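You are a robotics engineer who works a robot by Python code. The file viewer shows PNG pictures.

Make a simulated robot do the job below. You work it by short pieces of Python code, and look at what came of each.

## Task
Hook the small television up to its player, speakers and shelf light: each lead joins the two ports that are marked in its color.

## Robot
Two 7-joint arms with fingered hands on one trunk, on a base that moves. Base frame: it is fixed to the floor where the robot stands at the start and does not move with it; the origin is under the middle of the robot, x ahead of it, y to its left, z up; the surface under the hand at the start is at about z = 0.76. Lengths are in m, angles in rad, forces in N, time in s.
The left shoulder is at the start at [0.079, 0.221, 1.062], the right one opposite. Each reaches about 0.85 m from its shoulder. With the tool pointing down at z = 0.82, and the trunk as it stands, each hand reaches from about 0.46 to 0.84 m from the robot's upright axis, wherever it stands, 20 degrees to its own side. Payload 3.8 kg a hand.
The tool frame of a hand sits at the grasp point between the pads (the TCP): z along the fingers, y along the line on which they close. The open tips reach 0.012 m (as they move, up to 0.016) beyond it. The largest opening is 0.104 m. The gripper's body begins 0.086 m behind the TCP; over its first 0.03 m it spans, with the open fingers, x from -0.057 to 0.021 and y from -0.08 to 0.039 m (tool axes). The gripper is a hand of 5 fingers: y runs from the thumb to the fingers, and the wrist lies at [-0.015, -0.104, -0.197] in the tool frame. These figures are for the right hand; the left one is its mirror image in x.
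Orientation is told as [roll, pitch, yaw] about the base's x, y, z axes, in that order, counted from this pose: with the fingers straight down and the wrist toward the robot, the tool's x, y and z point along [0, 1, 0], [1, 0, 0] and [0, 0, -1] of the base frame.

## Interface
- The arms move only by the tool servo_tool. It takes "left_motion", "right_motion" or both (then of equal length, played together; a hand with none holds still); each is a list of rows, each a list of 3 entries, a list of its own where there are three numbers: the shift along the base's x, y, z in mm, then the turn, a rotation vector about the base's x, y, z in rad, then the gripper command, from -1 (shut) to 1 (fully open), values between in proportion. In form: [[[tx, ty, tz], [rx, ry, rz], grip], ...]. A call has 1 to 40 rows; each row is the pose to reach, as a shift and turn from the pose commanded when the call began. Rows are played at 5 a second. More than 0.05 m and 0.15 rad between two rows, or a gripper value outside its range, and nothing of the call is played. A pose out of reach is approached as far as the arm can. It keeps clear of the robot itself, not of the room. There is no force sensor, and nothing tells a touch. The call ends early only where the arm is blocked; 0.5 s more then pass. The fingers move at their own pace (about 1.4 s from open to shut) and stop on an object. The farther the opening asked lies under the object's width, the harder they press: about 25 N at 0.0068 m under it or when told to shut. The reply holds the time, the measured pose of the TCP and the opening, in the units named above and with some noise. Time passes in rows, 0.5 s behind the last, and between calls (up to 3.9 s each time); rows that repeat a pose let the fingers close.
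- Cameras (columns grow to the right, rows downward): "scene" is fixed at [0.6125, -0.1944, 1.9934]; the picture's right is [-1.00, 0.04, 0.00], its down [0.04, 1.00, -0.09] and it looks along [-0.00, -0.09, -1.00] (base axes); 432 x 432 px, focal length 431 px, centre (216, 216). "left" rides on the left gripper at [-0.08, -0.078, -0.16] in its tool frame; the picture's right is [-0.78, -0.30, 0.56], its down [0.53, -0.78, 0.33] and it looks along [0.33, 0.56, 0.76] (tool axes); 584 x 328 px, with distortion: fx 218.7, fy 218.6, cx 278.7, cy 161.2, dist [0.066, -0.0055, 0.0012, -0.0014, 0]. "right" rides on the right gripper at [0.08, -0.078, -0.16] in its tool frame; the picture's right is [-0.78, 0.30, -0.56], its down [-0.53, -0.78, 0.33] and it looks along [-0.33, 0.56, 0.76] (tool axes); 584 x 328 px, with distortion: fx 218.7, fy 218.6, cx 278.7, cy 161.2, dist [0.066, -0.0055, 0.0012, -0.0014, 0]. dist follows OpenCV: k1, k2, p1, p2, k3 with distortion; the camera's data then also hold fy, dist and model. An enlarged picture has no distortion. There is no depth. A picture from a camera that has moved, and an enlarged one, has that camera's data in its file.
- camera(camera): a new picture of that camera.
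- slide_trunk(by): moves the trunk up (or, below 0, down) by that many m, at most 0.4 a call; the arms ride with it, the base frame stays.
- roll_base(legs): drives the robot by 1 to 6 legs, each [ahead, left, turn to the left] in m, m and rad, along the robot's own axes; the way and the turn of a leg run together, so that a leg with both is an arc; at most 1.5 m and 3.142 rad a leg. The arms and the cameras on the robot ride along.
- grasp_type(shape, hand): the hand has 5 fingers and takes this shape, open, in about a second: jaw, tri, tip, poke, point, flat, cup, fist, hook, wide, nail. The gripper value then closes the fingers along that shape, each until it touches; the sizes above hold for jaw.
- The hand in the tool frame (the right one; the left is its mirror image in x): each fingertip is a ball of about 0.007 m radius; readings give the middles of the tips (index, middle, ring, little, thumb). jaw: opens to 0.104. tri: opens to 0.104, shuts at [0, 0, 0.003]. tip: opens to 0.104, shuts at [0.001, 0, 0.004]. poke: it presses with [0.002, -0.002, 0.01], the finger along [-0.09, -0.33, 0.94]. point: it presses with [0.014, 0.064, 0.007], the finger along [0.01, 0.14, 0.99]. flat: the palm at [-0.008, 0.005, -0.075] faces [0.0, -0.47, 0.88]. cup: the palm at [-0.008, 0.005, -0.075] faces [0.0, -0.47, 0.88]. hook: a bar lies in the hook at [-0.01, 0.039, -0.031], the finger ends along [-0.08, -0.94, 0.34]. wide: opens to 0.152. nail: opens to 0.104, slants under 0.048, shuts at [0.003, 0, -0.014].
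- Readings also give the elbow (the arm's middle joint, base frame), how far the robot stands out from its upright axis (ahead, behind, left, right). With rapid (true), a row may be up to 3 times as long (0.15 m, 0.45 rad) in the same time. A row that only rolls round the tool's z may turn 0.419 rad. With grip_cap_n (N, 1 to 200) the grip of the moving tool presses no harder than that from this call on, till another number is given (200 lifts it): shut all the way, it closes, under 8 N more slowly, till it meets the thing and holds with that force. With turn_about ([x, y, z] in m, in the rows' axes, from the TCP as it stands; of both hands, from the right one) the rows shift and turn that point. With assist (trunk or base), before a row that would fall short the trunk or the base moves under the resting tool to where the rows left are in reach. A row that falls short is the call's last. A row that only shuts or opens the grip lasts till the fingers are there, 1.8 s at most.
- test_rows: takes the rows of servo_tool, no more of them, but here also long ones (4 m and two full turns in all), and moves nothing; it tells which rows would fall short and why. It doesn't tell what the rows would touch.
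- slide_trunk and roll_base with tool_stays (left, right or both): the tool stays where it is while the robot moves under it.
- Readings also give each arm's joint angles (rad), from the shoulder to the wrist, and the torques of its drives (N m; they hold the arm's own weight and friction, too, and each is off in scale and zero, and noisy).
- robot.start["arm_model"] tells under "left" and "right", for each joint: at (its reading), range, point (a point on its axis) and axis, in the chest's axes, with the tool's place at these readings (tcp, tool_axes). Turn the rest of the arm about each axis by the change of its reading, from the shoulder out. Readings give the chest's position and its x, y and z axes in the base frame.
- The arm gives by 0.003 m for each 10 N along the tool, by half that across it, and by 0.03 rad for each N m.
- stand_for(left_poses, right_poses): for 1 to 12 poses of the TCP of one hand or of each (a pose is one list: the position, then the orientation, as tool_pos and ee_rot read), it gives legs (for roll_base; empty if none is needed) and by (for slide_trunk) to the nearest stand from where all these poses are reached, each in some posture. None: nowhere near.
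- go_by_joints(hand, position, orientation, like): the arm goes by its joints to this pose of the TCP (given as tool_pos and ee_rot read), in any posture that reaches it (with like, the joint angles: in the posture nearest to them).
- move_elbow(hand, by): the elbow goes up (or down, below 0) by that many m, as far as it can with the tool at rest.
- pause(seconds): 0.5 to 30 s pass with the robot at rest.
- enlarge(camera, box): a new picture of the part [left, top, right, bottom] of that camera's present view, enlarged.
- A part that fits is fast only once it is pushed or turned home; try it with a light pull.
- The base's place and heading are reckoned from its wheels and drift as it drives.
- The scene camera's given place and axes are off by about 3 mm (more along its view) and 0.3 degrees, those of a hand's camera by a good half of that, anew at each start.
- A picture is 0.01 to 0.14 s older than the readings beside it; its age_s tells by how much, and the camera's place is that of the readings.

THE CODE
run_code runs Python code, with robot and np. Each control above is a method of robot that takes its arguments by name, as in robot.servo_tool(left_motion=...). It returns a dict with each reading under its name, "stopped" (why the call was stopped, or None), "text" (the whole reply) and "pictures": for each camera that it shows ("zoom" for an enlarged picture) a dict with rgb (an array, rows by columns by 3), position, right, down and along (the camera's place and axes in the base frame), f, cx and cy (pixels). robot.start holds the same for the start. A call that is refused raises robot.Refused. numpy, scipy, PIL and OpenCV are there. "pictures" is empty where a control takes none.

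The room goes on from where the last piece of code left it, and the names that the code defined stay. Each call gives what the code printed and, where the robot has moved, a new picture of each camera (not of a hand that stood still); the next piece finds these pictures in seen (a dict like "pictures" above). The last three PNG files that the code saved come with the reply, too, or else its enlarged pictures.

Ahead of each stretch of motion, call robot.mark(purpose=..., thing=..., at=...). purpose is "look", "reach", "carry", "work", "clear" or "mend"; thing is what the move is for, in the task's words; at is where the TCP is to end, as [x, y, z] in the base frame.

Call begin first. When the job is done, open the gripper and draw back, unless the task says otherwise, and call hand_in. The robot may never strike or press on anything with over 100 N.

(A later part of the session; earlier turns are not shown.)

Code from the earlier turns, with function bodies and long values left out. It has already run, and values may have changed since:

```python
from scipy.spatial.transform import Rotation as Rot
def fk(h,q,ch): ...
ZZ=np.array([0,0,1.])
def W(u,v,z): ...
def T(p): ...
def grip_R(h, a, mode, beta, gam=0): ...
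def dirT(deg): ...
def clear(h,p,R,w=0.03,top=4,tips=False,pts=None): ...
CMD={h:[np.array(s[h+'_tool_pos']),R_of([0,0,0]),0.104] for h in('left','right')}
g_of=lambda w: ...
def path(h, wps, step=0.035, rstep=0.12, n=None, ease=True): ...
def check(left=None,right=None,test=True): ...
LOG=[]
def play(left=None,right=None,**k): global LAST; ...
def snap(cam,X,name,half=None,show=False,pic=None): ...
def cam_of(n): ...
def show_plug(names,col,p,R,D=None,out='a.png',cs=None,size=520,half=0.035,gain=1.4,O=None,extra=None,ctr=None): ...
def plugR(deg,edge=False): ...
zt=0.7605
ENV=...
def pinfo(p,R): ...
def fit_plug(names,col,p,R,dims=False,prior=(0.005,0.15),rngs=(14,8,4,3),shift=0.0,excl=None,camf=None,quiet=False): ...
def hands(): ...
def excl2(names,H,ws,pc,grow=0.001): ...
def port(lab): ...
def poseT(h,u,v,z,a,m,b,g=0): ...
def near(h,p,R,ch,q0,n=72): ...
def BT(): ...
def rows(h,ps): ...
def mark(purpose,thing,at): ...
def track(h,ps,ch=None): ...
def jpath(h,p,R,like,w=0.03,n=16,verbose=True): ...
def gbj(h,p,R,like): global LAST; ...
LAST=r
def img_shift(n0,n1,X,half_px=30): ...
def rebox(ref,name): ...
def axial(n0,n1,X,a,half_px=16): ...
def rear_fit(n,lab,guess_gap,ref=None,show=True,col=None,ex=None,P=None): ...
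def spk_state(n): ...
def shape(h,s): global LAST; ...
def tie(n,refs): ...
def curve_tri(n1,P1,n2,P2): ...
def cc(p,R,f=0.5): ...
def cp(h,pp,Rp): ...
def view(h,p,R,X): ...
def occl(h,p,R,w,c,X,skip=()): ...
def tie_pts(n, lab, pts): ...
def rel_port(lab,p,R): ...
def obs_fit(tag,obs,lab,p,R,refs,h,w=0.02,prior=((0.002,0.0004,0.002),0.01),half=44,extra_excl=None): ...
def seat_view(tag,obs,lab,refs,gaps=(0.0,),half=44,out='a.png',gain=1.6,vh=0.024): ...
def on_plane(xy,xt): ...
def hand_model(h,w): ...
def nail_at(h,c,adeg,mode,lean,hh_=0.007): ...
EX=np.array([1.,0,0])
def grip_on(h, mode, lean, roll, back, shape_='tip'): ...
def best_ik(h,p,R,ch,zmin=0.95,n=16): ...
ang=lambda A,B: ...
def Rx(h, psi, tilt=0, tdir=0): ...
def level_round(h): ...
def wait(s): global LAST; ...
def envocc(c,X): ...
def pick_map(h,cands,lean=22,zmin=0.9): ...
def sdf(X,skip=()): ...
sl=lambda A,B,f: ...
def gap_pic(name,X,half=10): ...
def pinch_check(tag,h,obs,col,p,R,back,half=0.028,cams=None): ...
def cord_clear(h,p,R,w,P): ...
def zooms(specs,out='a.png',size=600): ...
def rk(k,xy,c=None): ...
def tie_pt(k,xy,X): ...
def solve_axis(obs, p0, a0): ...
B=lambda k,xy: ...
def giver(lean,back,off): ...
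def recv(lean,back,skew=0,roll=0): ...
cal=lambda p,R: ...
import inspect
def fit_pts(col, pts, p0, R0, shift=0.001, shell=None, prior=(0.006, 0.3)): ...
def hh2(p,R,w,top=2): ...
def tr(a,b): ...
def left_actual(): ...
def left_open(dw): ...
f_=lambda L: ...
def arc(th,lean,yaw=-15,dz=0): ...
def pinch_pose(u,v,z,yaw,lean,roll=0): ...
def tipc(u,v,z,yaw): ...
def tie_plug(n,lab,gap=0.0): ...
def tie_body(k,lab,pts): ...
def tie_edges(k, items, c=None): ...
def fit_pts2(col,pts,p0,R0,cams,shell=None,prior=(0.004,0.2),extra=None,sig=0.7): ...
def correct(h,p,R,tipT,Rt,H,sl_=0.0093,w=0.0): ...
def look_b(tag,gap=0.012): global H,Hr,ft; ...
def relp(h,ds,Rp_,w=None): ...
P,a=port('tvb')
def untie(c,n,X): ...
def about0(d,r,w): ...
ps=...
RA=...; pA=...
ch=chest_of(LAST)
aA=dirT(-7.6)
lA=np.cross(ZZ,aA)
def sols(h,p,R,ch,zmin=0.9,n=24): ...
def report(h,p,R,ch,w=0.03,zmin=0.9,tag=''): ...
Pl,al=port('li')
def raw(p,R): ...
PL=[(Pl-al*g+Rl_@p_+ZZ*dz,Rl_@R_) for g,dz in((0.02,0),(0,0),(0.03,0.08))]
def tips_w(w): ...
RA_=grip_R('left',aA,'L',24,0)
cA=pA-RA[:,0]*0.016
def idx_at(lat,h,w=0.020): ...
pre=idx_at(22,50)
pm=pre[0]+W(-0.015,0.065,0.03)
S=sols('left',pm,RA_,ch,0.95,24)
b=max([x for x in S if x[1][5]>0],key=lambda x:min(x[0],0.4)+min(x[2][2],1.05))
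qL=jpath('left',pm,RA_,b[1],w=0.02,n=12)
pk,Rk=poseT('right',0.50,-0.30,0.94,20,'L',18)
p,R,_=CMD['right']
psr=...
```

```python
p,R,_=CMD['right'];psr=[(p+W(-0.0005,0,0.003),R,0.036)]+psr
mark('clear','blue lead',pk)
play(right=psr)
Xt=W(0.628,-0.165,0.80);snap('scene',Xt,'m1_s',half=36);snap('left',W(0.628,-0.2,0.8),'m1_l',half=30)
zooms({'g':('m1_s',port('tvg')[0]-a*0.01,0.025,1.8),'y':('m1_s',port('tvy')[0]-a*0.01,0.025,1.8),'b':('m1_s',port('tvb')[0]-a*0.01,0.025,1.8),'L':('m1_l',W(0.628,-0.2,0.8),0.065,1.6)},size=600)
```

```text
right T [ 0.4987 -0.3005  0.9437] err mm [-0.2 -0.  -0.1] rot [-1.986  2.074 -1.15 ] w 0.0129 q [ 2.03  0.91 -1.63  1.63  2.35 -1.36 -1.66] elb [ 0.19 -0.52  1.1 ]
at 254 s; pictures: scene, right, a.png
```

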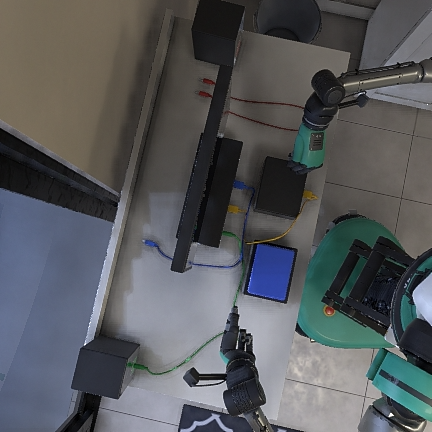

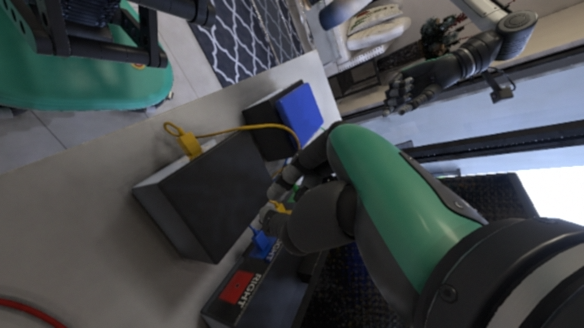

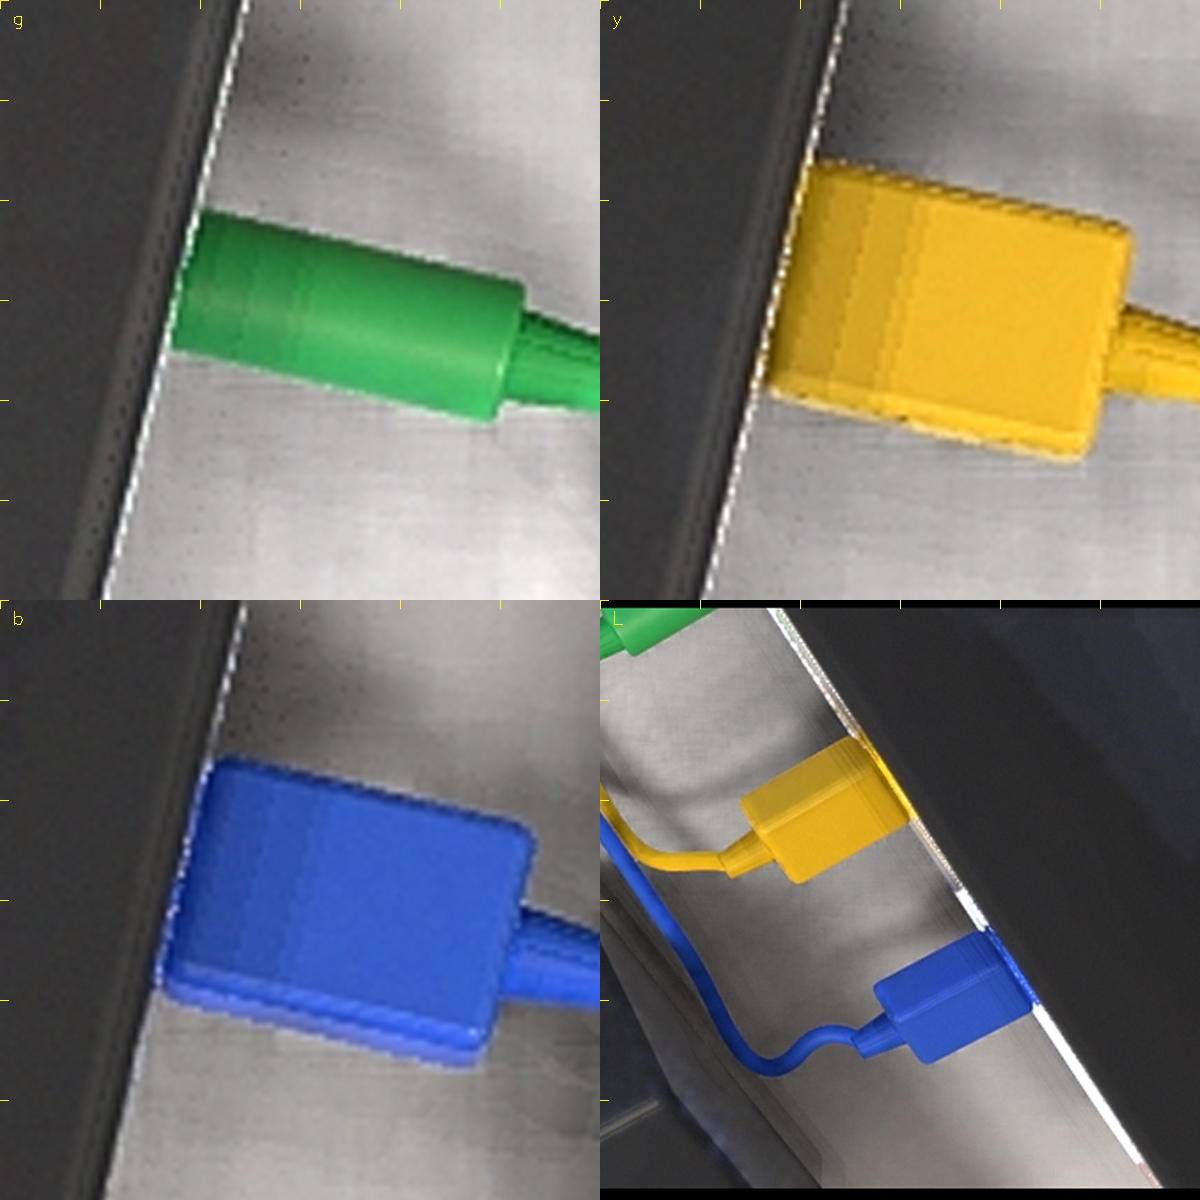

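```python
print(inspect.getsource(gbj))
mark('reach','blue lead',pre[0])
gbj('left',pm,RA_,qL)
ps=path('left',[(pre[0]+W(-0.004,0.015,0.006),RA_,0.020),idx_at(22,34)],step=0.025);_=track('left',ps);check(left=ps,test=True)
```

```text
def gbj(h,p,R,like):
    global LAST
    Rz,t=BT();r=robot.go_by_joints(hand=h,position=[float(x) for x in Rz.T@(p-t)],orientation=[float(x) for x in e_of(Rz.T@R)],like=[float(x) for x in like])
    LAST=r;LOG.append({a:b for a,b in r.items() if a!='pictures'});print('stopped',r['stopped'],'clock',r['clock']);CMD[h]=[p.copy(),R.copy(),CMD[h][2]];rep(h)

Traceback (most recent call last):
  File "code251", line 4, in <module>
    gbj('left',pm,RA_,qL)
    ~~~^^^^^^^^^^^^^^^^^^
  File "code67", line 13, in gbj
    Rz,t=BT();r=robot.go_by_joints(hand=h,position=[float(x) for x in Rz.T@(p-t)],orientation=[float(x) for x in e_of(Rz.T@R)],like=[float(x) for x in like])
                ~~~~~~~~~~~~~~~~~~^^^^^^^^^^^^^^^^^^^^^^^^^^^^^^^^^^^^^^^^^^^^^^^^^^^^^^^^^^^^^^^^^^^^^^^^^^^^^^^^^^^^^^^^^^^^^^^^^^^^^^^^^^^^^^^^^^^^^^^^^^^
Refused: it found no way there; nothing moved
at 254 s; pictures: scene
```

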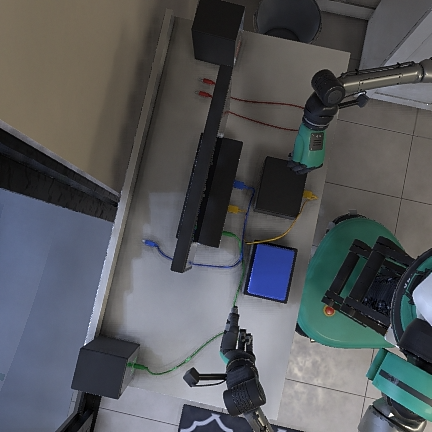

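```python
q0=np.array(LAST['left_joint angles'])
def dev(h,q1):
    q0=np.array(LAST[h+'_joint angles']);Ps=np.array([fk(h,q0+(q1-q0)*f,ch)[0] for f in np.linspace(0,1,21)]);d=Ps[-1]-Ps[0];t=np.clip((Ps-Ps[0])@d/(d@d),0,1)
    return round(np.linalg.norm(Ps-Ps[0]-t[:,None]*d,axis=1).max(),3),round(min(Ps[0,2],Ps[-1,2])-Ps[:,2].min(),3),min(clear(h,*fk(h,q0+(q1-q0)*f,ch)[:2],0.02,1,True,fk(h,q0+(q1-q0)*f,ch)[2])[0] for f in np.linspace(0,1,21))
print(dev('left',qL))
for t in((0.82,0.08,0.87),(0.80,0.09,0.90),(0.80,0.09,0.93),(0.78,0.10,0.88)):
    p=W(*t);S=[x for x in sols('left',p,RA_,ch,0.93,24) if x[1][5]>0 and x[0]>0.3]
    for x in S[::2]:print(t,np.round(x[1],2),np.round(T(x[2]),2),dev('left',x[1]))
```

```text
(np.float64(0.207), np.float64(0.0), (50, 'screen', 'palm'))
(0.82, 0.08, 0.87) [ 1.33  0.65 -0.49  0.95 -1.78  1.42  1.61] [0.46 0.26 0.97] (np.float64(0.354), np.float64(0.0), (42, 'screen', 'palm'))
(0.82, 0.08, 0.87) [ 1.57  0.82 -1.11  0.95 -1.3   1.2   1.61] [0.45 0.29 1.02] (np.float64(0.287), np.float64(0.0), (45, 'screen', 'index'))
(0.82, 0.08, 0.87) [ 1.95  0.85 -1.85  0.95 -0.77  1.    1.48] [0.46 0.29 1.08] (np.float64(0.205), np.float64(0.0), (46, 'screen', 'index'))
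(0.82, 0.08, 0.87) [ 2.08 -0.07  2.12  0.95  1.8   1.43  0.72] [0.46 0.08 1.12] (np.float64(0.786), np.float64(0.0), (-40, 'Lspk', 'index'))
(0.82, 0.08, 0.87) [ 1.26  0.4   0.01  0.95 -2.24  1.62  1.52] [0.46 0.2  0.95] (np.float64(0.413), np.float64(0.0), (49, 'screen', 'index'))
(0.8, 0.09, 0.9) [ 1.29  0.7  -0.41  1.1  -1.78  1.49  1.7 ] [0.45 0.27 0.97] (np.float64(0.35), np.float64(0.0), (13, 'screen', 'index'))
(0.8, 0.09, 0.9) [ 1.56  0.91 -1.05  1.1  -1.32  1.24  1.69] [0.44 0.31 1.03] (np.float64(0.285), np.float64(0.0), (24, 'screen', 'index'))
(0.8, 0.09, 0.9) [ 2.04  0.94 -1.88  1.1  -0.81  1.01  1.56] [0.44 0.32 1.1 ] (np.float64(0.206), np.float64(0.0), (30, 'screen', 'index'))
(0.8, 0.09, 0.9) [ 1.24  0.56 -0.16  1.1  -2.01  1.62  1.66] [0.45 0.24 0.95] (np.float64(0.379), np.float64(0.0), (16, 'screen', 'index'))
(0.8, 0.09, 0.93) [ 1.36  0.69 -0.43  1.09 -1.78  1.54  1.72] [0.45 0.27 0.98] (np.float64(0.352), np.float64(0.0), (19, 'screen', 'index'))
(0.8, 0.09, 0.93) [ 1.63  0.9  -1.07  1.09 -1.32  1.28  1.72] [0.45 0.31 1.04] (np.float64(0.282), np.float64(0.0), (20, 'screen', 'index'))
(0.8, 0.09, 0.93) [ 2.1   0.93 -1.88  1.09 -0.81  1.06  1.59] [0.44 0.32 1.11] (np.float64(0.201), np.float64(0.0), (27, 'screen', 'index'))
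(0.8, 0.09, 0.93) [ 1.31  0.56 -0.18  1.09 -2.01  1.66  1.68] [0.46 0.24 0.97] (np.float64(0.384), np.float64(0.0), (21, 'screen', 'index'))
(0.78, 0.1, 0.88) [ 1.15  0.73 -0.32  1.24 -1.79  1.49  1.72] [0.43 0.29 0.95] (np.float64(0.34), np.float64(0.0), (0, 'screen', 'index'))
(0.78, 0.1, 0.88) [ 1.44  0.99 -0.97  1.24 -1.35  1.21  1.72] [0.43 0.33 1.01] (np.float64(0.284), np.float64(0.0), (14, 'screen', 'index'))
(0.78, 0.1, 0.88) [ 2.04  1.03 -1.9   1.24 -0.84  0.96  1.57] [0.43 0.34 1.09] (np.float64(0.213), np.float64(0.0), (20, 'screen', 'index'))
at 254 s; pictures: none, as the robot has not moved
```

```python
pm=W(0.822,0.08,0.855);C=[]
for x in sols('left',pm,RA_,ch,1.0,72):
    if x[1][5]>0 and x[0]>0.3 and -2.35<x[1][2]<-1.9:
        d=dev('left',x[1]);print(np.round(x[1],2),np.round(T(x[2]),2),d);C.append((d,x))
qL=[x for d,x in C if d[0]<0.188][0][1] if any(d[0]<0.188 for d,x in C) else None
print(qL)
```

```text
[ 1.97  0.82 -1.96  0.93 -0.66  0.96  1.42] [0.46 0.29 1.08] (np.float64(0.19), np.float64(0.0), (49, 'screen', 'index'))
[ 2.03  0.8  -2.08  0.93 -0.56  0.94  1.38] [0.46 0.28 1.09] (np.float64(0.175), np.float64(0.0), (49, 'screen', 'index'))
[ 2.08  0.78 -2.19  0.93 -0.46  0.92  1.34] [0.46 0.28 1.1 ] (np.float64(0.159), np.float64(0.0), (49, 'screen', 'palm'))
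[ 2.0265  0.8035 -2.0779  0.9329 -0.5581  0.9428  1.3794]
at 254 s; pictures: none, as the robot has not moved
```

```python
gbj('left',pm,RA_,qL)
ps=path('left',[(pre[0]+W(-0.004,0.015,0.008),RA_,0.020),idx_at(22,34)],step=0.025);_=track('left',ps);check(left=ps,test=True)
for q in [idx_at(22,34),idx_at(0,25),idx_at(-15,19.5)]:
    x=near('left',q[0],q[1],ch,qL);print(T(q[0]),round(x[0],2),np.round(x[1],2),f_(clear('left',*q,4,pts=fk('left',x[1],ch)[2])))
```

```text
Traceback (most recent call last):
  File "code254", line 2, in <module>
    gbj('left',pm,RA_,qL)
    ~~~^^^^^^^^^^^^^^^^^^
  File "code67", line 13, in gbj
    Rz,t=BT();r=robot.go_by_joints(hand=h,position=[float(x) for x in Rz.T@(p-t)],orientation=[float(x) for x in e_of(Rz.T@R)],like=[float(x) for x in like])
                ~~~~~~~~~~~~~~~~~~^^^^^^^^^^^^^^^^^^^^^^^^^^^^^^^^^^^^^^^^^^^^^^^^^^^^^^^^^^^^^^^^^^^^^^^^^^^^^^^^^^^^^^^^^^^^^^^^^^^^^^^^^^^^^^^^^^^^^^^^^^^
Refused: it found no way there; nothing moved
at 254 s; pictures: scene
```

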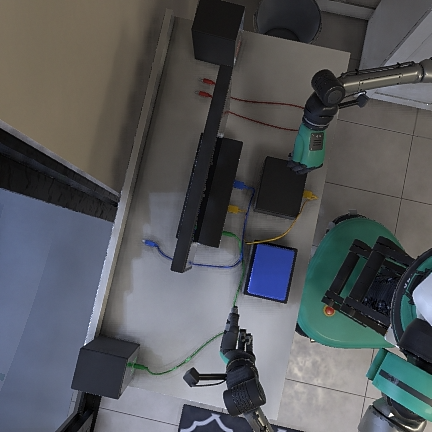

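```python
for t in((0.822,0.08,0.855),(0.80,0.11,0.87),(0.78,0.13,0.88)):
  pm=W(*t)
  for x in sols('left',pm,RA_,ch,1.0,36):
    if x[1][5]<0 and x[0]>0.25 and -2.35<x[1][2]<-1.4:print(t,np.round(x[1],2),np.round(T(x[2]),2),dev('left',x[1]))
print(robot.stand_for(left_poses=[raw(*idx_at(-15,19.5)[:2])])['text'])
print(max(r[h+'_joint angles'][5] for r in LOG for h in('left','right')))
```

```text
(0.822, 0.08, 0.855) [ 1.79  0.85 -1.6   0.93  2.2  -1.04 -1.63] [0.46 0.29 1.06] (np.float64(0.027), np.float64(0.0), (21, 'screen', 'index'))
(0.822, 0.08, 0.855) [ 1.91  0.83 -1.84  0.93  2.38 -0.99 -1.69] [0.46 0.29 1.08] (np.float64(0.044), np.float64(0.001), (9, 'screen', 'index'))
(0.822, 0.08, 0.855) [ 2.03  0.8  -2.08  0.93  2.58 -0.94 -1.76] [0.46 0.28 1.09] (np.float64(0.064), np.float64(0.007), (-3, 'screen', 'index'))
(0.8, 0.11, 0.87) [ 1.81  0.99 -1.58  1.1   2.17 -1.06 -1.59] [0.44 0.33 1.06] (np.float64(0.022), np.float64(0.0), (41, 'screen', 'index'))
(0.8, 0.11, 0.87) [ 1.98  0.98 -1.86  1.1   2.35 -0.99 -1.66] [0.44 0.33 1.08] (np.float64(0.039), np.float64(0.001), (29, 'screen', 'index'))
(0.8, 0.11, 0.87) [ 2.13  0.94 -2.13  1.1   2.55 -0.94 -1.74] [0.44 0.32 1.11] (np.float64(0.06), np.float64(0.005), (13, 'screen', 'index'))
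(0.78, 0.13, 0.88) [ 1.81  1.1  -1.55  1.22  2.14 -1.07 -1.56] [0.42 0.35 1.06] (np.float64(0.019), np.float64(0.0), (56, 'screen', 'index'))
(0.78, 0.13, 0.88) [ 2.04  1.08 -1.89  1.22  2.32 -1.   -1.63] [0.42 0.35 1.09] (np.float64(0.035), np.float64(0.0), (42, 'screen', 'index'))
(0.78, 0.13, 0.88) [ 2.23  1.03 -2.19  1.22  2.52 -0.94 -1.71] [0.42 0.34 1.11] (np.float64(0.056), np.float64(0.004), (26, 'screen', 'index'))
legs: [[0.15, -0.075, 0.0], [0.0, 0.0, -0.262]]
by: -0.1
-0.108
at 254 s; pictures: scene
```

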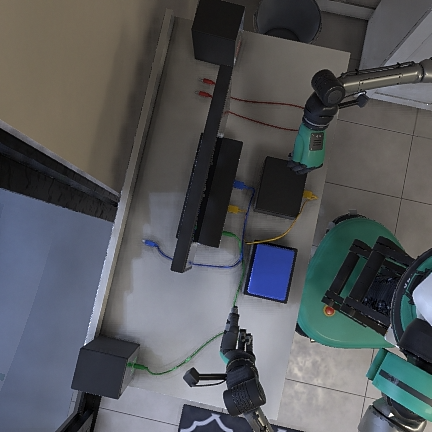

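```python
pm=W(0.80,0.11,0.87)
x=[x for x in sols('left',pm,RA_,ch,1.0,36) if x[1][5]<0 and -1.7<x[1][2]<-1.45][0];qL=x[1];q0=np.array(LAST['left_joint angles'])
p0_,R0_=fk('left',q0,ch)[:2];dp0=CMD['left'][0]-p0_;dR0=CMD['left'][1]@R0_.T
N=32;psj=[]
for f in np.linspace(0,1,N+1)[1:]:
    p,R=fk('left',q0+(qL-q0)*f,ch)[:2];psj.append((p+dp0*(1-f),sl(dR0,np.eye(3),f)@R,0.02))
print(robot.test_rows(left_motion=rows('left',psj))['text'][:600])
tail=[(pre[0]+W(-0.015,0.05,0.03),RA_,0.02),idx_at(22,34),idx_at(0,25),idx_at(-15,19.5)]
print(robot.test_rows(left_motion=rows('left',psj+tail))['text'][:600])
```

```text
left hand would fall short: row 30, 31, 32 (row 30: joint 3, 7 at its end (1 is at the shoulder); short by 0.002 m and 1.693 rad; another posture of the arm reaches the last pose; with assist the robot looks for a place from which the rows are in reach)
left fingertips at the last pose, as now bent (base frame): [[0.798, -0.106, 0.866], [0.794, -0.08, 0.917], [0.807, -0.082, 0.93], [0.815, -0.084, 0.941], [0.811, -0.071, 0.867]]
left hand would fall short: row 30, 31, 32, 33, 34, 35, 36 (row 30: joint 3, 7 at its end (1 is at the shoulder); short by 0.002 m and 1.693 rad; another posture of the arm reaches the last pose; with assist the robot looks for a place from which the rows are in reach)
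left fingertips at the last pose, as now bent (base frame): [[0.799, -0.243, 0.78], [0.794, -0.218, 0.831], [0.807, -0.219, 0.844], [0.815, -0.222, 0.854], [0.811, -0.208, 0.78]]
at 254 s; pictures: scene
```

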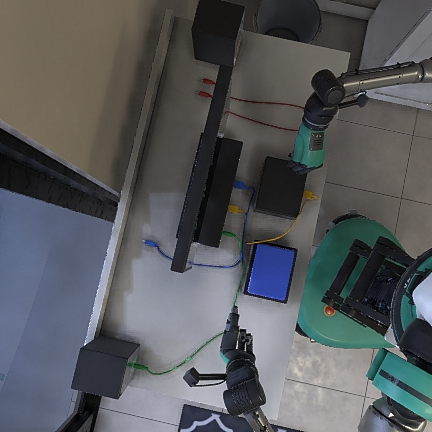

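```python
def rows(h,ps):
    Rz,_=BT();out=[];prev=np.zeros(3)
    for p,R,w in ps:
        r=Rz.T@Rot.from_matrix(R@CMD[h][1].T).as_rotvec();n=np.linalg.norm(r)
        if n>1e-6:
            r2=r-2*np.pi*r/n
            if np.linalg.norm(r2-prev)<np.linalg.norm(r-prev):r=r2
        prev=r;out.append([[float(x) for x in Rz.T@(p-CMD[h][0])*1000],[float(x) for x in r],g_of(w)])
    return out
print(robot.test_rows(left_motion=rows('left',psj))['text'][:400])
print(robot.test_rows(left_motion=rows('left',psj+tail))['text'][:400])
R28=grip_R('left',aA,'L',24,0)
for lat,h in((-15.5,8),):
    p=cA+lA*lat/1000+ZZ*h/1000-RA_@np.array([0,-0.001,0.0036]);print(robot.test_rows(left_motion=rows('left',psj+tail+[(p,RA_,0.03)]))['text'][:400])
```

```text
every row is in reach
left fingertips at the last pose, as now bent (base frame): [[0.798, -0.106, 0.866], [0.794, -0.08, 0.917], [0.807, -0.082, 0.93], [0.815, -0.084, 0.941], [0.811, -0.071, 0.867]]
every row is in reach
left fingertips at the last pose, as now bent (base frame): [[0.799, -0.243, 0.78], [0.794, -0.218, 0.831], [0.807, -0.219, 0.844], [0.815, -0.222, 0.854], [0.811, -0.208, 0.78]]
every row is in reach
left fingertips at the last pose, as now bent (base frame): [[0.792, -0.261, 0.768], [0.787, -0.235, 0.819], [0.8, -0.237, 0.832], [0.808, -0.239, 0.842], [0.804, -0.226, 0.769]]
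at 254 s; pictures: scene
```

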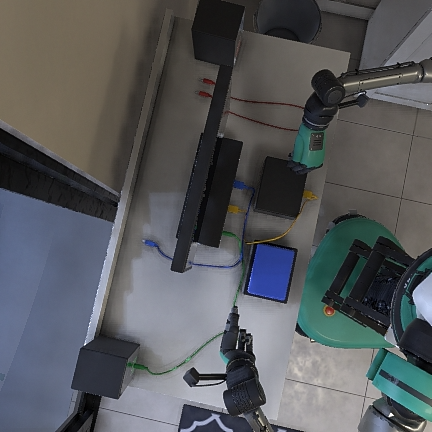

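```python
end=idx_at(22,34)
ps=psj+[(pm+W(0.017,-0.024,-0.016),RA_,0.02),(pm+W(0.029,-0.050,-0.034),RA_,0.02),(end[0]+W(-0.002,0.014,0.020),RA_,0.02),(end[0]+W(0,0.004,0.007),RA_,0.02),end]
print([T(x[0]) for x in ps[-8:]]);_=track('left',ps);check(left=ps)
mark('reach','blue lead',end[0])
play(left=ps)
H=hands();Hl=H['left'];ft=np.array(LAST['left_fingertips'])
Xc=pA-RA[:,0]*0.014;snap('left',Xc,'n1_l',half=50);snap('scene',Xc,'n1_s',half=22)
show_plug(['n1_l','n1_s'],'b',pA,RA,size=700,half=0.04)
print([np.round(1000*np.array([aA,lA,ZZ])@(Hl[0]+Hl[1]@ft[f]-cA),1) for f in(0,4)])
```

```text
[array([0.7771, 0.106 , 0.8731]), array([0.7886, 0.108 , 0.8713]), array([0.8002, 0.11  , 0.87  ]), array([0.817, 0.086, 0.854]), array([0.829, 0.06 , 0.836]), array([0.8364, 0.0275, 0.818 ]), array([0.8384, 0.0175, 0.805 ]), array([0.8384, 0.0135, 0.798 ])]
left track: unreachable [] min margin 0.46 max jump 0.26 min clear (36, 'table', 'index') end elbow [0.48 0.23 1.03] q [ 1.72  0.61 -1.66  0.7   2.28 -0.95 -1.71]
left 37 rows; min clear ((36, 'table', 'index'), 36)
every row is in reach
left fingertips at the last pose, as now bent (base frame): [[0.812, -0.209, 0.794], [0.807, -0.183, 0.845], [0.82, -0.185, 0.858], [0.829, -0.187, 0.869], [0.825, -0.174, 0.795]]
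left T [0.8386 0.0123 0.7977] err mm [ 0.2 -1.2 -0.3] rot [ 1.083 -2.877  0.333] w 0.0199 q [ 1.49  0.56 -1.02  0.7   1.72 -1.11 -1.62] elb [0.47 0.22 0.99]
[array([ 0.8, 21.9, 32.9]), array([ 1.2, 56.3, 32.8])]
at 262 s; pictures: scene, right, left, a.png
```

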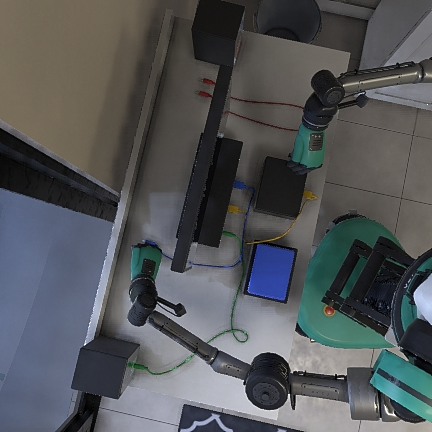

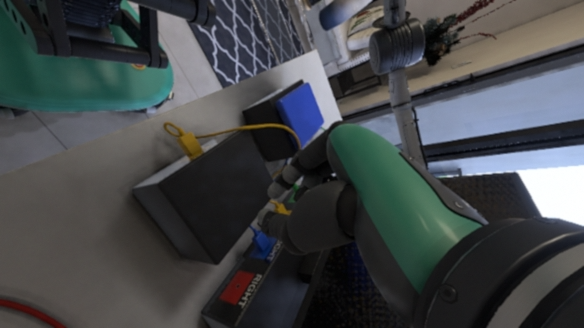

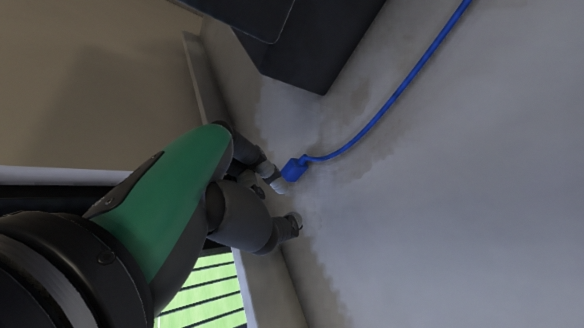

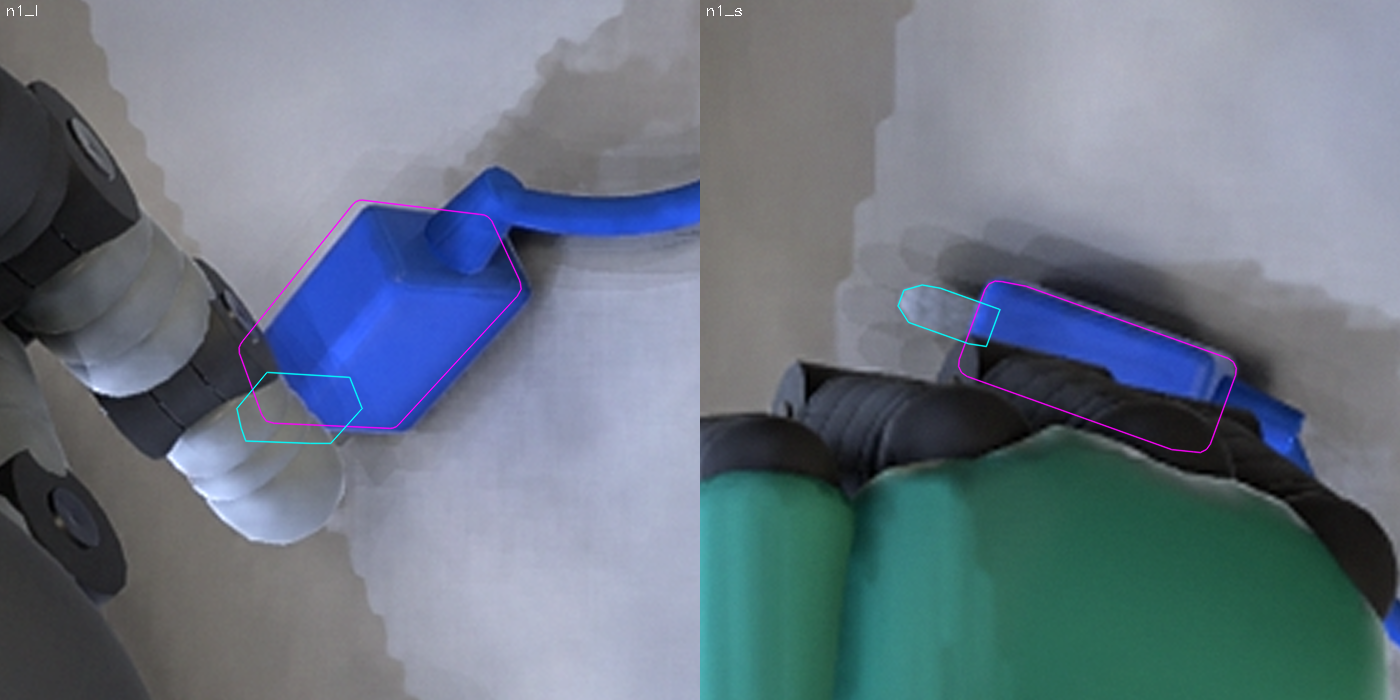

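```python
def idx_c(lat,h,w=0.020):
    p=cA+lA*lat/1000+ZZ*h/1000-RA_@ft[0];return (p+CMD['left'][0]-Hl[0],RA_,w)
ps=[idx_c(*x) for x in((19,26),(15,21.5),(8,21.5),(1,24),(-7,23.5),(-13,20.3),(-16,19))]
print(f_(clear('left',*ps[-1],4,pts=fk('left',near('left',ps[-1][0],RA_,ch,np.array(LAST['left_joint angles']))[1],ch)[2])))
mark('work','blue lead',ps[-1][0])
play(left=ps)
H=hands();Hl=H['left'];ft=np.array(LAST['left_fingertips'])
pF=pA-lA*0.0155;pF[2]=zt+0.0057;RF=plugR(-7.6);Xc=pF-RF[:,0]*0.014;snap('left',Xc,'n2_l',half=50);snap('scene',Xc,'n2_s',half=22)
show_plug(['n2_l','n2_s'],'b',pF,RF,size=700,half=0.04)
print([np.round(1000*np.array([aA,lA,ZZ])@(Hl[0]+Hl[1]@ft[f]-cA),1) for f in(0,4)])
```

```text
22:table/index 22:tvbase/index 35:screen/wrist 58:rim/little
left T [ 0.8334 -0.0243  0.7849] err mm [ 0.8 -0.4  0.8] rot [ 1.083 -2.877  0.333] w 0.0203 q [ 1.47  0.5  -1.02  0.7   1.68 -1.06 -1.58] elb [0.47 0.2  0.98]
[array([ -0.4, -15.4,  20.6]), array([ 0. , 19. , 20.5])]
at 264 s; pictures: scene, left, a.png
```

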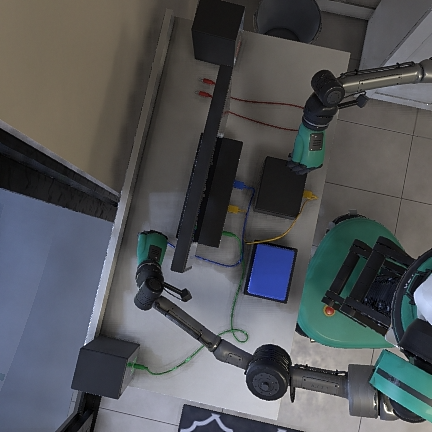

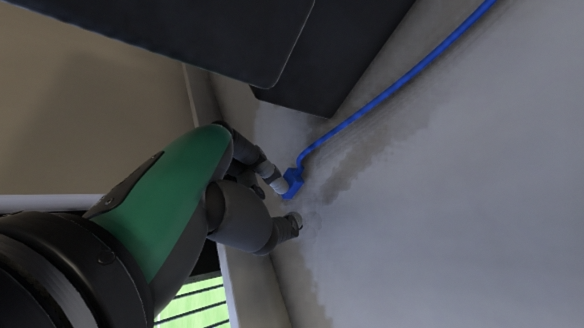

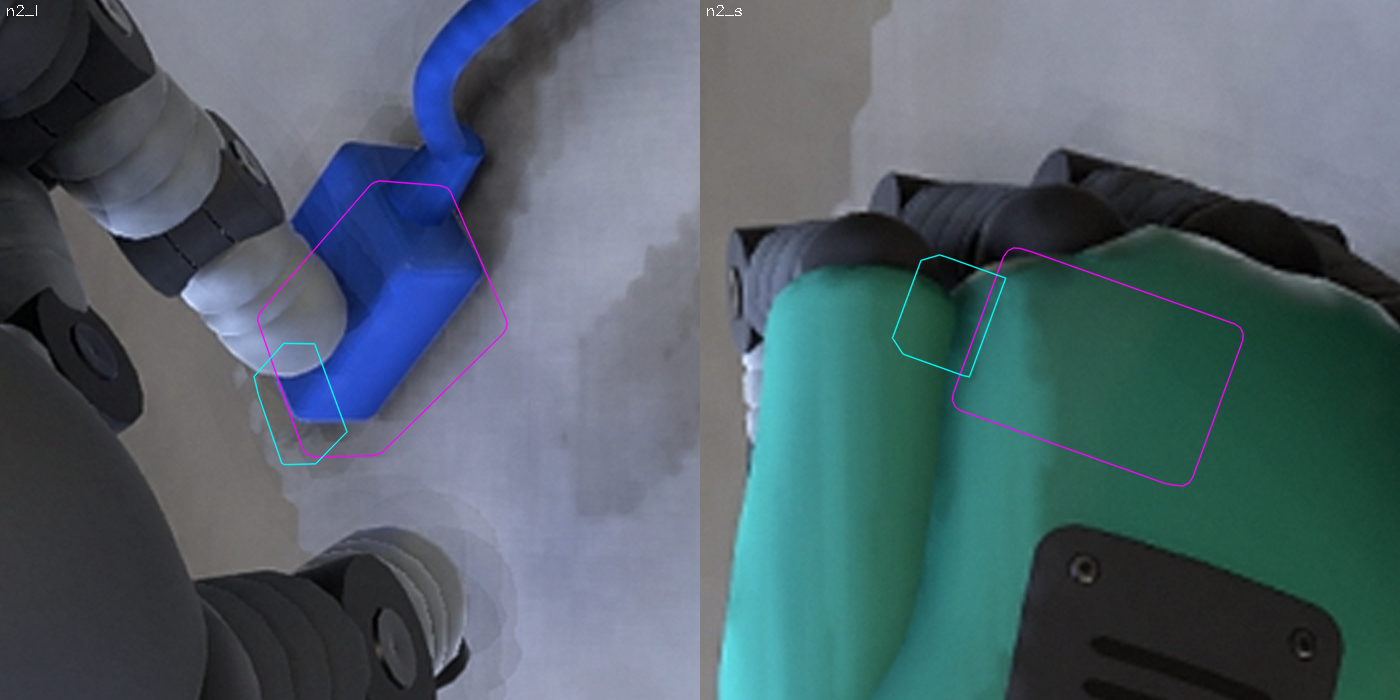

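```python
zooms({'L':('n2_l',Xc,0.04,1.4)},size=700)
pts={'L':[(345,143),(380,144),(410,148),(325,168),(295,215),(285,385),(297,417),(340,420),(376,417),(420,355),(478,277),(475,255),(458,212)]}
def onflat(p,R):return [(p[2]-zt-0.0057)/0.0004,R[2,0]/0.02,R[2,1]/0.05]
pF,RF=fit_pts2('b',pts,pF-lA*0.005,RF,{'L':cam_of('n2_l')},extra=onflat,prior=(0.006,0.2));print(pinfo(pF,RF))
show_plug(['n2_l'],'b',pF,RF,size=700,half=0.04)
print([np.round(1000*RF.T@(Hl[0]+Hl[1]@ft[f]-pF),1) for f in(0,4)])
aF=RF[:,0]*[1,1,0];aF/=np.linalg.norm(aF)
for lean in(22,24,26):
    R=grip_R('left',aF,'L',lean,0);c=pF-aF*0.015;c[2]=zt+0.0075;p=c-R@np.array([0,-0.001,0.0036]);x=near('left',p,R,ch,np.array(LAST['left_joint angles']))
    print(lean,T(p),round(x[0],2),np.round(x[1],2),f_(clear('left',p,R,0.032,4,pts=fk('left',x[1],ch)[2])))
```

```text
res [-0.7 -0.8 -1.4  0.6  0.3 -2.  -0.5 -0.9  0.6 -0.5 -0.7 -1.8  1.3 -1.4 -1.4  0.4] sd [0.35 0.43 0.34] [1.5 0.8 0.9]
front [ 0.8427 -0.0467  0.7656] yaw -1.4 pitch -1.6 roll 1.3
[array([-10.9,   5.7,  15.1]), array([-6.8, 39.8, 14.3])]
22 [ 0.8263 -0.0473  0.7713] 0.73 [ 1.44  0.48 -1.05  0.76  1.59 -0.98 -1.37] 3:screen/cam 10:table/index 15:tvbase/palm 60:rim/little
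24 [ 0.8262 -0.0473  0.7713] 0.79 [ 1.42  0.51 -1.04  0.83  1.57 -0.95 -1.35] 0:screen/wrist 9:table/index 11:tvbase/palm 63:rim/little
26 [ 0.8261 -0.0472  0.7712] 0.85 [ 1.4   0.53 -1.04  0.89  1.54 -0.92 -1.34] -4:screen/wrist 8:tvbase/palm 9:table/index 65:rim/little
at 264 s; pictures: a.png
```

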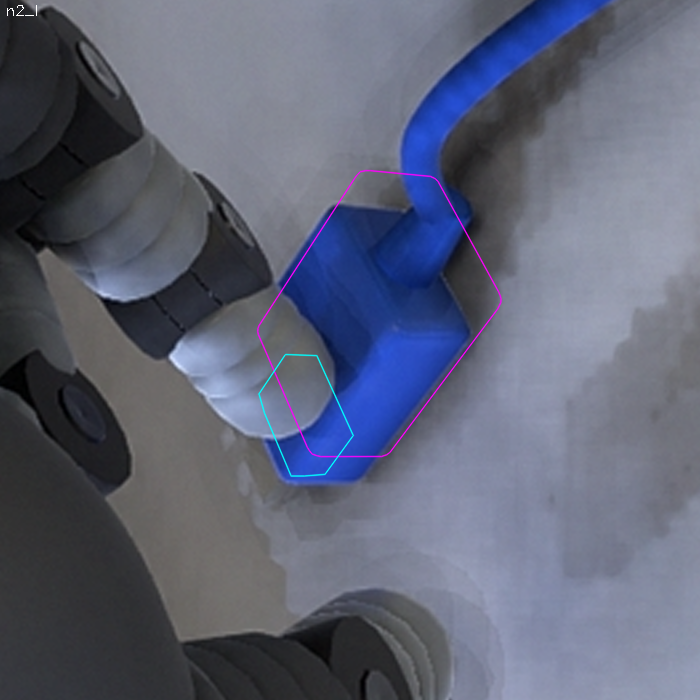

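```python
pF0=pA-lA*0.0155;pF0[2]=zt+0.0057
zooms({'L':('n2_l',pF0-plugR(-7.6)[:,0]*0.008,0.04,1.4)},size=700)
pF,RF=fit_pts2('b',pts,pF0-lA*0.005,plugR(-7.6),{'L':cam_of('n2_l')},extra=onflat,prior=(0.006,0.2));print(pinfo(pF,RF))
show_plug(['n2_l'],'b',pF,RF,size=700,half=0.04)
print([np.round(1000*RF.T@(Hl[0]+Hl[1]@ft[f]-pF),1) for f in(0,4)])
aF=RF[:,0]*[1,1,0];aF/=np.linalg.norm(aF);lF=np.cross(ZZ,aF)
for lean in(21,24):
  for yaw in(-3,-8,-13):
    for sh in(0,0.008):
        R=grip_R('left',dirT(yaw),'L',lean,0);c=pF-aF*0.015+lF*sh;c[2]=zt+0.0075;p=c-R@np.array([0,-0.001,0.0036]);x=near('left',p,R,ch,np.array(LAST['left_joint angles']))
        print(lean,yaw,sh,T(p),round(x[1][3],2),f_(clear('left',p,R,0.032+2*sh,3,pts=fk('left',x[1],ch)[2])))
```

```text
res [-0.6 -0.8 -1.5  0.6  0.4 -1.8 -0.4 -0.8  0.5 -0.6 -0.7 -1.4  1.4 -1.2 -1.   0.4] sd [0.37 0.44 0.34] [1.5 0.8 0.9]
front [ 0.8486 -0.0474  0.7657] yaw -1.1 pitch -1.2 roll 1.1
[array([-16.7,   6.3,  14.9]), array([-12.4,  40.4,  14.3])]
21 -3 0 [ 0.8322 -0.048   0.7714] 0.61 6:screen/cam 10:table/index 21:tvbase/palm
21 -3 0.008 [ 0.8324 -0.04    0.7714] 0.63 10:table/index 14:screen/cam 21:tvbase/palm
21 -8 0 [ 0.8321 -0.0479  0.7714] 0.45 10:table/index 14:screen/arm 20:tvbase/palm
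21 -8 0.008 [ 0.8323 -0.0399  0.7714] 0.48 10:table/index 20:tvbase/palm 22:screen/arm
Traceback (most recent call last):
  File "code261", line 12, in <module>
    print(lean,yaw,sh,T(p),round(x[1][3],2),f_(clear('left',p,R,0.032+2*sh,3,pts=fk('left',x[1],ch)[2])))
                                 ~^^^
TypeError: 'NoneType' object is not subscriptable
at 264 s; pictures: a.png
```

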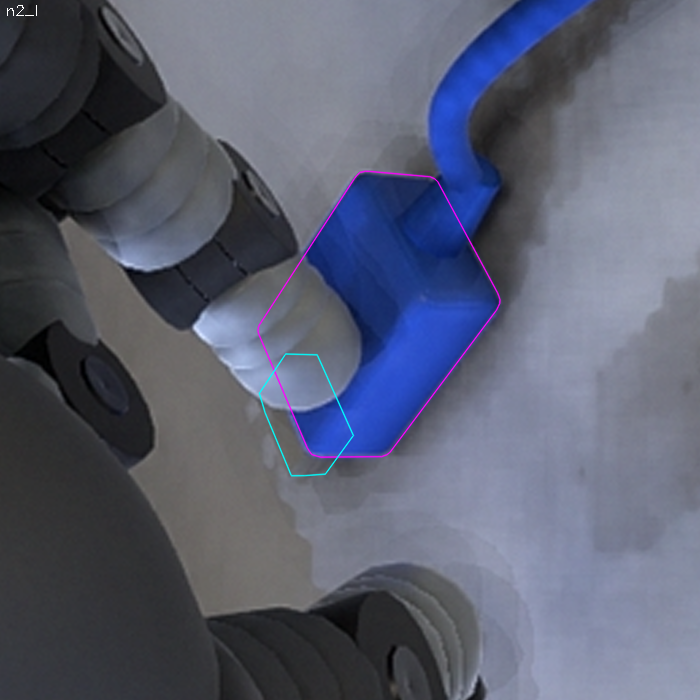

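```python
c=pF-aF*0.0150+lF*0.007;c[2]=zt+0.0074;mid0=np.array([0,-0.001,0.0036])
def at_c(c,w):return (c-RA_@mid0+CMD['left'][0]-Hl[0],RA_,w)
p0=CMD['left'][0]
ps=[(p0+W(0,-0.002,0.004),RA_,0.034),at_c(c+ZZ*0.016+lF*0.004,0.045),at_c(c+ZZ*0.013,0.045),at_c(c+ZZ*0.005,0.045),at_c(c,0.045)]
for q in ps:
    x=near('left',q[0],q[1],ch,np.array(LAST['left_joint angles']));print(T(q[0]),round(x[1][3],2),f_(clear('left',*q,3,pts=fk('left',x[1],ch)[2])))
check(left=ps)
mark('reach','blue lead',ps[-1][0])
play(left=ps)
H=hands();Hl=H['left'];ft=np.array(LAST['left_fingertips'])
Xc=pF-RF[:,0]*0.014;snap('left',Xc,'n3_l',half=55)
p2,R2,_=fit_plug(['n3_l'],'b',pF,RF,prior=((0.003,0.003,0.0004),(0.02,0.02,0.1)),rngs=(14,8,4,3),excl=excl2(['n3_l'],H,{'left':0.045},pF));print(pinfo(p2,R2))
show_plug(['n3_l'],'b',p2,R2,size=800,half=0.05,ctr=Xc,O=fit_plug.O)
print([np.round(1000*R2.T@(Hl[0]+Hl[1]@ft[f]-p2),1) for f in(0,4)])
```

```text
[ 0.8326 -0.0259  0.7881] 0.71 24:tvbase/index 26:table/index 33:screen/wrist
[ 0.8316 -0.0363  0.7867] 0.7 22:tvbase/index 24:screen/wrist 25:table/index
[ 0.8315 -0.0403  0.7837] 0.69 21:screen/wrist 21:tvbase/palm 22:table/index
[ 0.8315 -0.0403  0.7757] 0.67 14:table/index 16:tvbase/palm 21:screen/wrist
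[ 0.8315 -0.0403  0.7707] 0.66 9:table/index 15:tvbase/palm 21:screen/wrist
left 5 rows; min clear ((9, 'table', 'index'), 4)
every row is in reach
left fingertips at the last pose, as now bent (base frame): [[0.793, -0.258, 0.767], [0.788, -0.234, 0.817], [0.801, -0.236, 0.831], [0.808, -0.237, 0.842], [0.805, -0.226, 0.768]]
left T [ 0.8328 -0.0405  0.7726] err mm [ 1.2 -0.2  1.9] rot [ 1.083 -2.877  0.335] w 0.0434 q [ 1.46  0.45 -1.02  0.66  1.66 -1.04 -1.58] elb [0.47 0.19 0.98]
fit {'n3_l': (50, 0.22)} shifts [0. 0.] sd mm [0.54 0.32 0.35] deg [0.9 0.8 0.6]
front [ 0.8508 -0.046   0.7655] yaw -1.6 pitch -0.5 roll 1.8
[array([-20.2, -24.8,   5. ]), array([-14.4,  33.9,   3.7])]
at 265 s; pictures: scene, left, a.png
```

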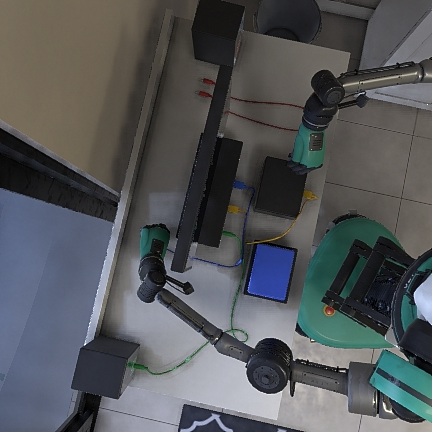

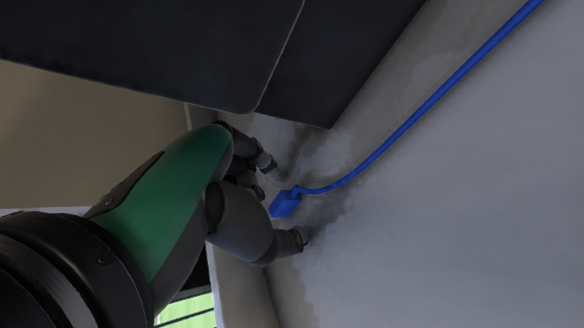

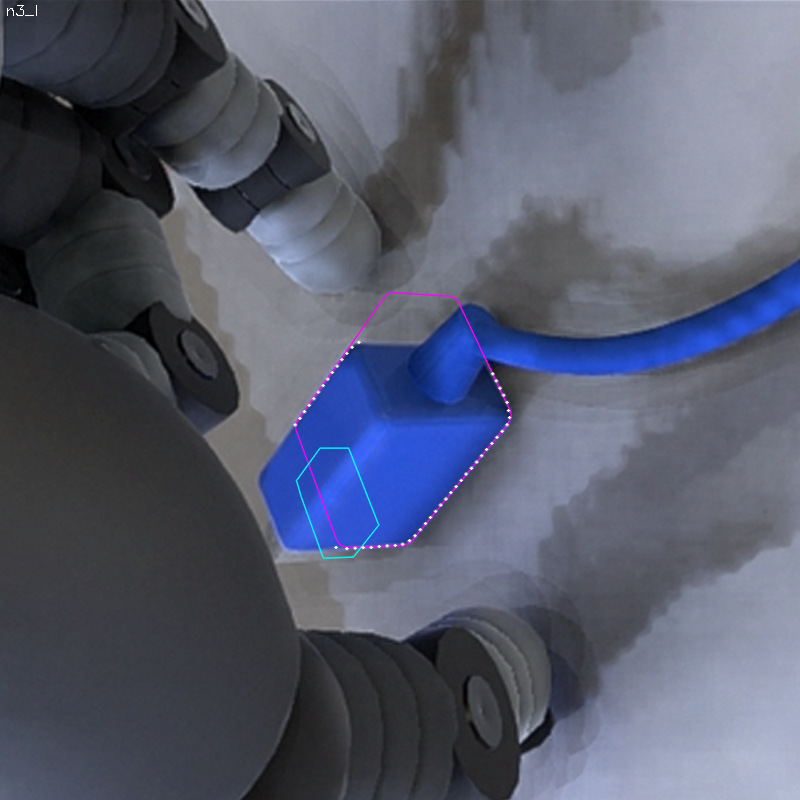

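```python
pE0=W(0.851,-0.041,zt+0.0098)
pE,RE,_=fit_plug(['n3_l'],'b',pE0,plugR(-2,True),prior=((0.004,0.0005,0.004),(0.02,0.1,0.02)),rngs=(14,8,4,3),excl=excl2(['n3_l'],H,{'left':0.045},pE0));print(pinfo(pE,RE))
show_plug(['n3_l'],'b',pE,RE,size=600,half=0.04,ctr=Xc,O=fit_plug.O)
print([np.round(1000*plugR(-2).T@(Hl[0]+Hl[1]@ft[f]-pE),1) for f in(0,4)])
def hmodel(h,w):
    A,n=hand_model(h,w);A=A.copy();A[:2,3]=0.007;return A,n
def hh3(pl_,Rl,wl,pr_,Rr,wr):
    A,na=hmodel('left',wl);B_,nb=hmodel('right',wr);d=np.linalg.norm((A[:,:3]@Rl.T+pl_)[:,None]-(B_[:,:3]@Rr.T+pr_)[None],axis=2)-A[:,3][:,None]-B_[:,3][None]
    i,j=np.unravel_index(d.argmin(),d.shape);return round(float(d[i,j])*1000,1),na[i]+'/'+nb[j]
def give(lean,back,side):
    R=grip_R('left',EX,'L',lean,-90*side);return -EX*back-R@np.array([0,-0.001,0.0036]),R
for side in(1,-1):
  for ll in(-15,0,22):
    for bl,brs in((0.005,(0.019,0.021)),(0.023,(0.010,))):
        row=[]
        for lr in(20,30,40,50,60):
            o=max((min(hh3(*give(ll,bl,side),0.011,*recv(lr,br),w) for w in(0.019,0.032)) for br in brs));row.append(o)
        print(side,ll,bl,row)
```

```text
fit {'n3_l': (62, 0.09)} shifts [0. 0.] sd mm [0.48 0.39 0.3 ] deg [0.6 0.5 0.6]
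front [ 0.8504 -0.0416  0.7705] yaw -1.8 pitch -0.3 roll 90.4
[array([-19.4, -29.5,  -0.5]), array([-14.1,  29.3,  -0. ])]
1 -15 0.005 [(5.9, 'index/ring'), (7.3, 'ttip/ttip'), (7.2, 'ttip/ttip'), (7.2, 'ttip/ttip'), (7.2, 'ttip/ttip')]
1 -15 0.023 [(-11.8, 'index/index'), (-9.3, 'index/mid'), (-9.3, 'index/mid'), (-6.1, 'index/mid'), (-5.6, 'mid/itip')]
1 0 0.005 [(0.8, 'index/mid'), (6.0, 'index/mid'), (7.4, 'ttip/ttip'), (7.3, 'ttip/ttip'), (7.3, 'ttip/ttip')]
1 0 0.023 [(-16.7, 'index/index'), (-13.0, 'index/index'), (-11.5, 'index/mid'), (-11.9, 'index/mid'), (-7.8, 'index/mid')]
1 22 0.005 [(-8.7, 'index/mid'), (-5.5, 'index/mid'), (-1.2, 'index/mid'), (2.0, 'mid/itip'), (1.9, 'mid/itip')]
1 22 0.023 [(-11.3, 'mid/index'), (-15.4, 'mid/index'), (-15.9, 'index/index'), (-13.1, 'mid/index'), (-14.7, 'index/mid')]
-1 -15 0.005 [(8.4, 'itip/ttip'), (8.3, 'itip/ttip'), (8.3, 'itip/ttip'), (8.3, 'itip/ttip'), (8.3, 'itip/ttip')]
-1 -15 0.023 [(-13.5, 'thumb/thumb'), (-9.8, 'thumb/thumb'), (-5.6, 'thumb/thumb'), (-2.6, 'mid/ttip'), (-2.6, 'mid/ttip')]
-1 0 0.005 [(5.9, 'thumb/thumb'), (8.6, 'itip/ttip'), (8.6, 'itip/ttip'), (8.6, 'itip/ttip'), (8.6, 'itip/ttip')]
-1 0 0.023 [(-17.4, 'thumb/thumb'), (-16.2, 'thumb/thumb'), (-10.7, 'thumb/thumb'), (-5.5, 'thumb/thumb'), (-1.1, 'thumb/thumb')]
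-1 22 0.005 [(-7.8, 'thumb/thumb'), (-3.0, 'thumb/thumb'), (2.1, 'thumb/thumb'), (-6.7, 'cam/wrist'), (-15.5, 'cam/wrist')]
-1 22 0.023 [(-6.9, 'thumb/thumb'), (-13.7, 'thumb/thumb'), (-19.4, 'thumb/thumb'), (-14.0, 'thumb/thumb'), (-30.7, 'cam/wrist')]
at 265 s; pictures: a.png
```

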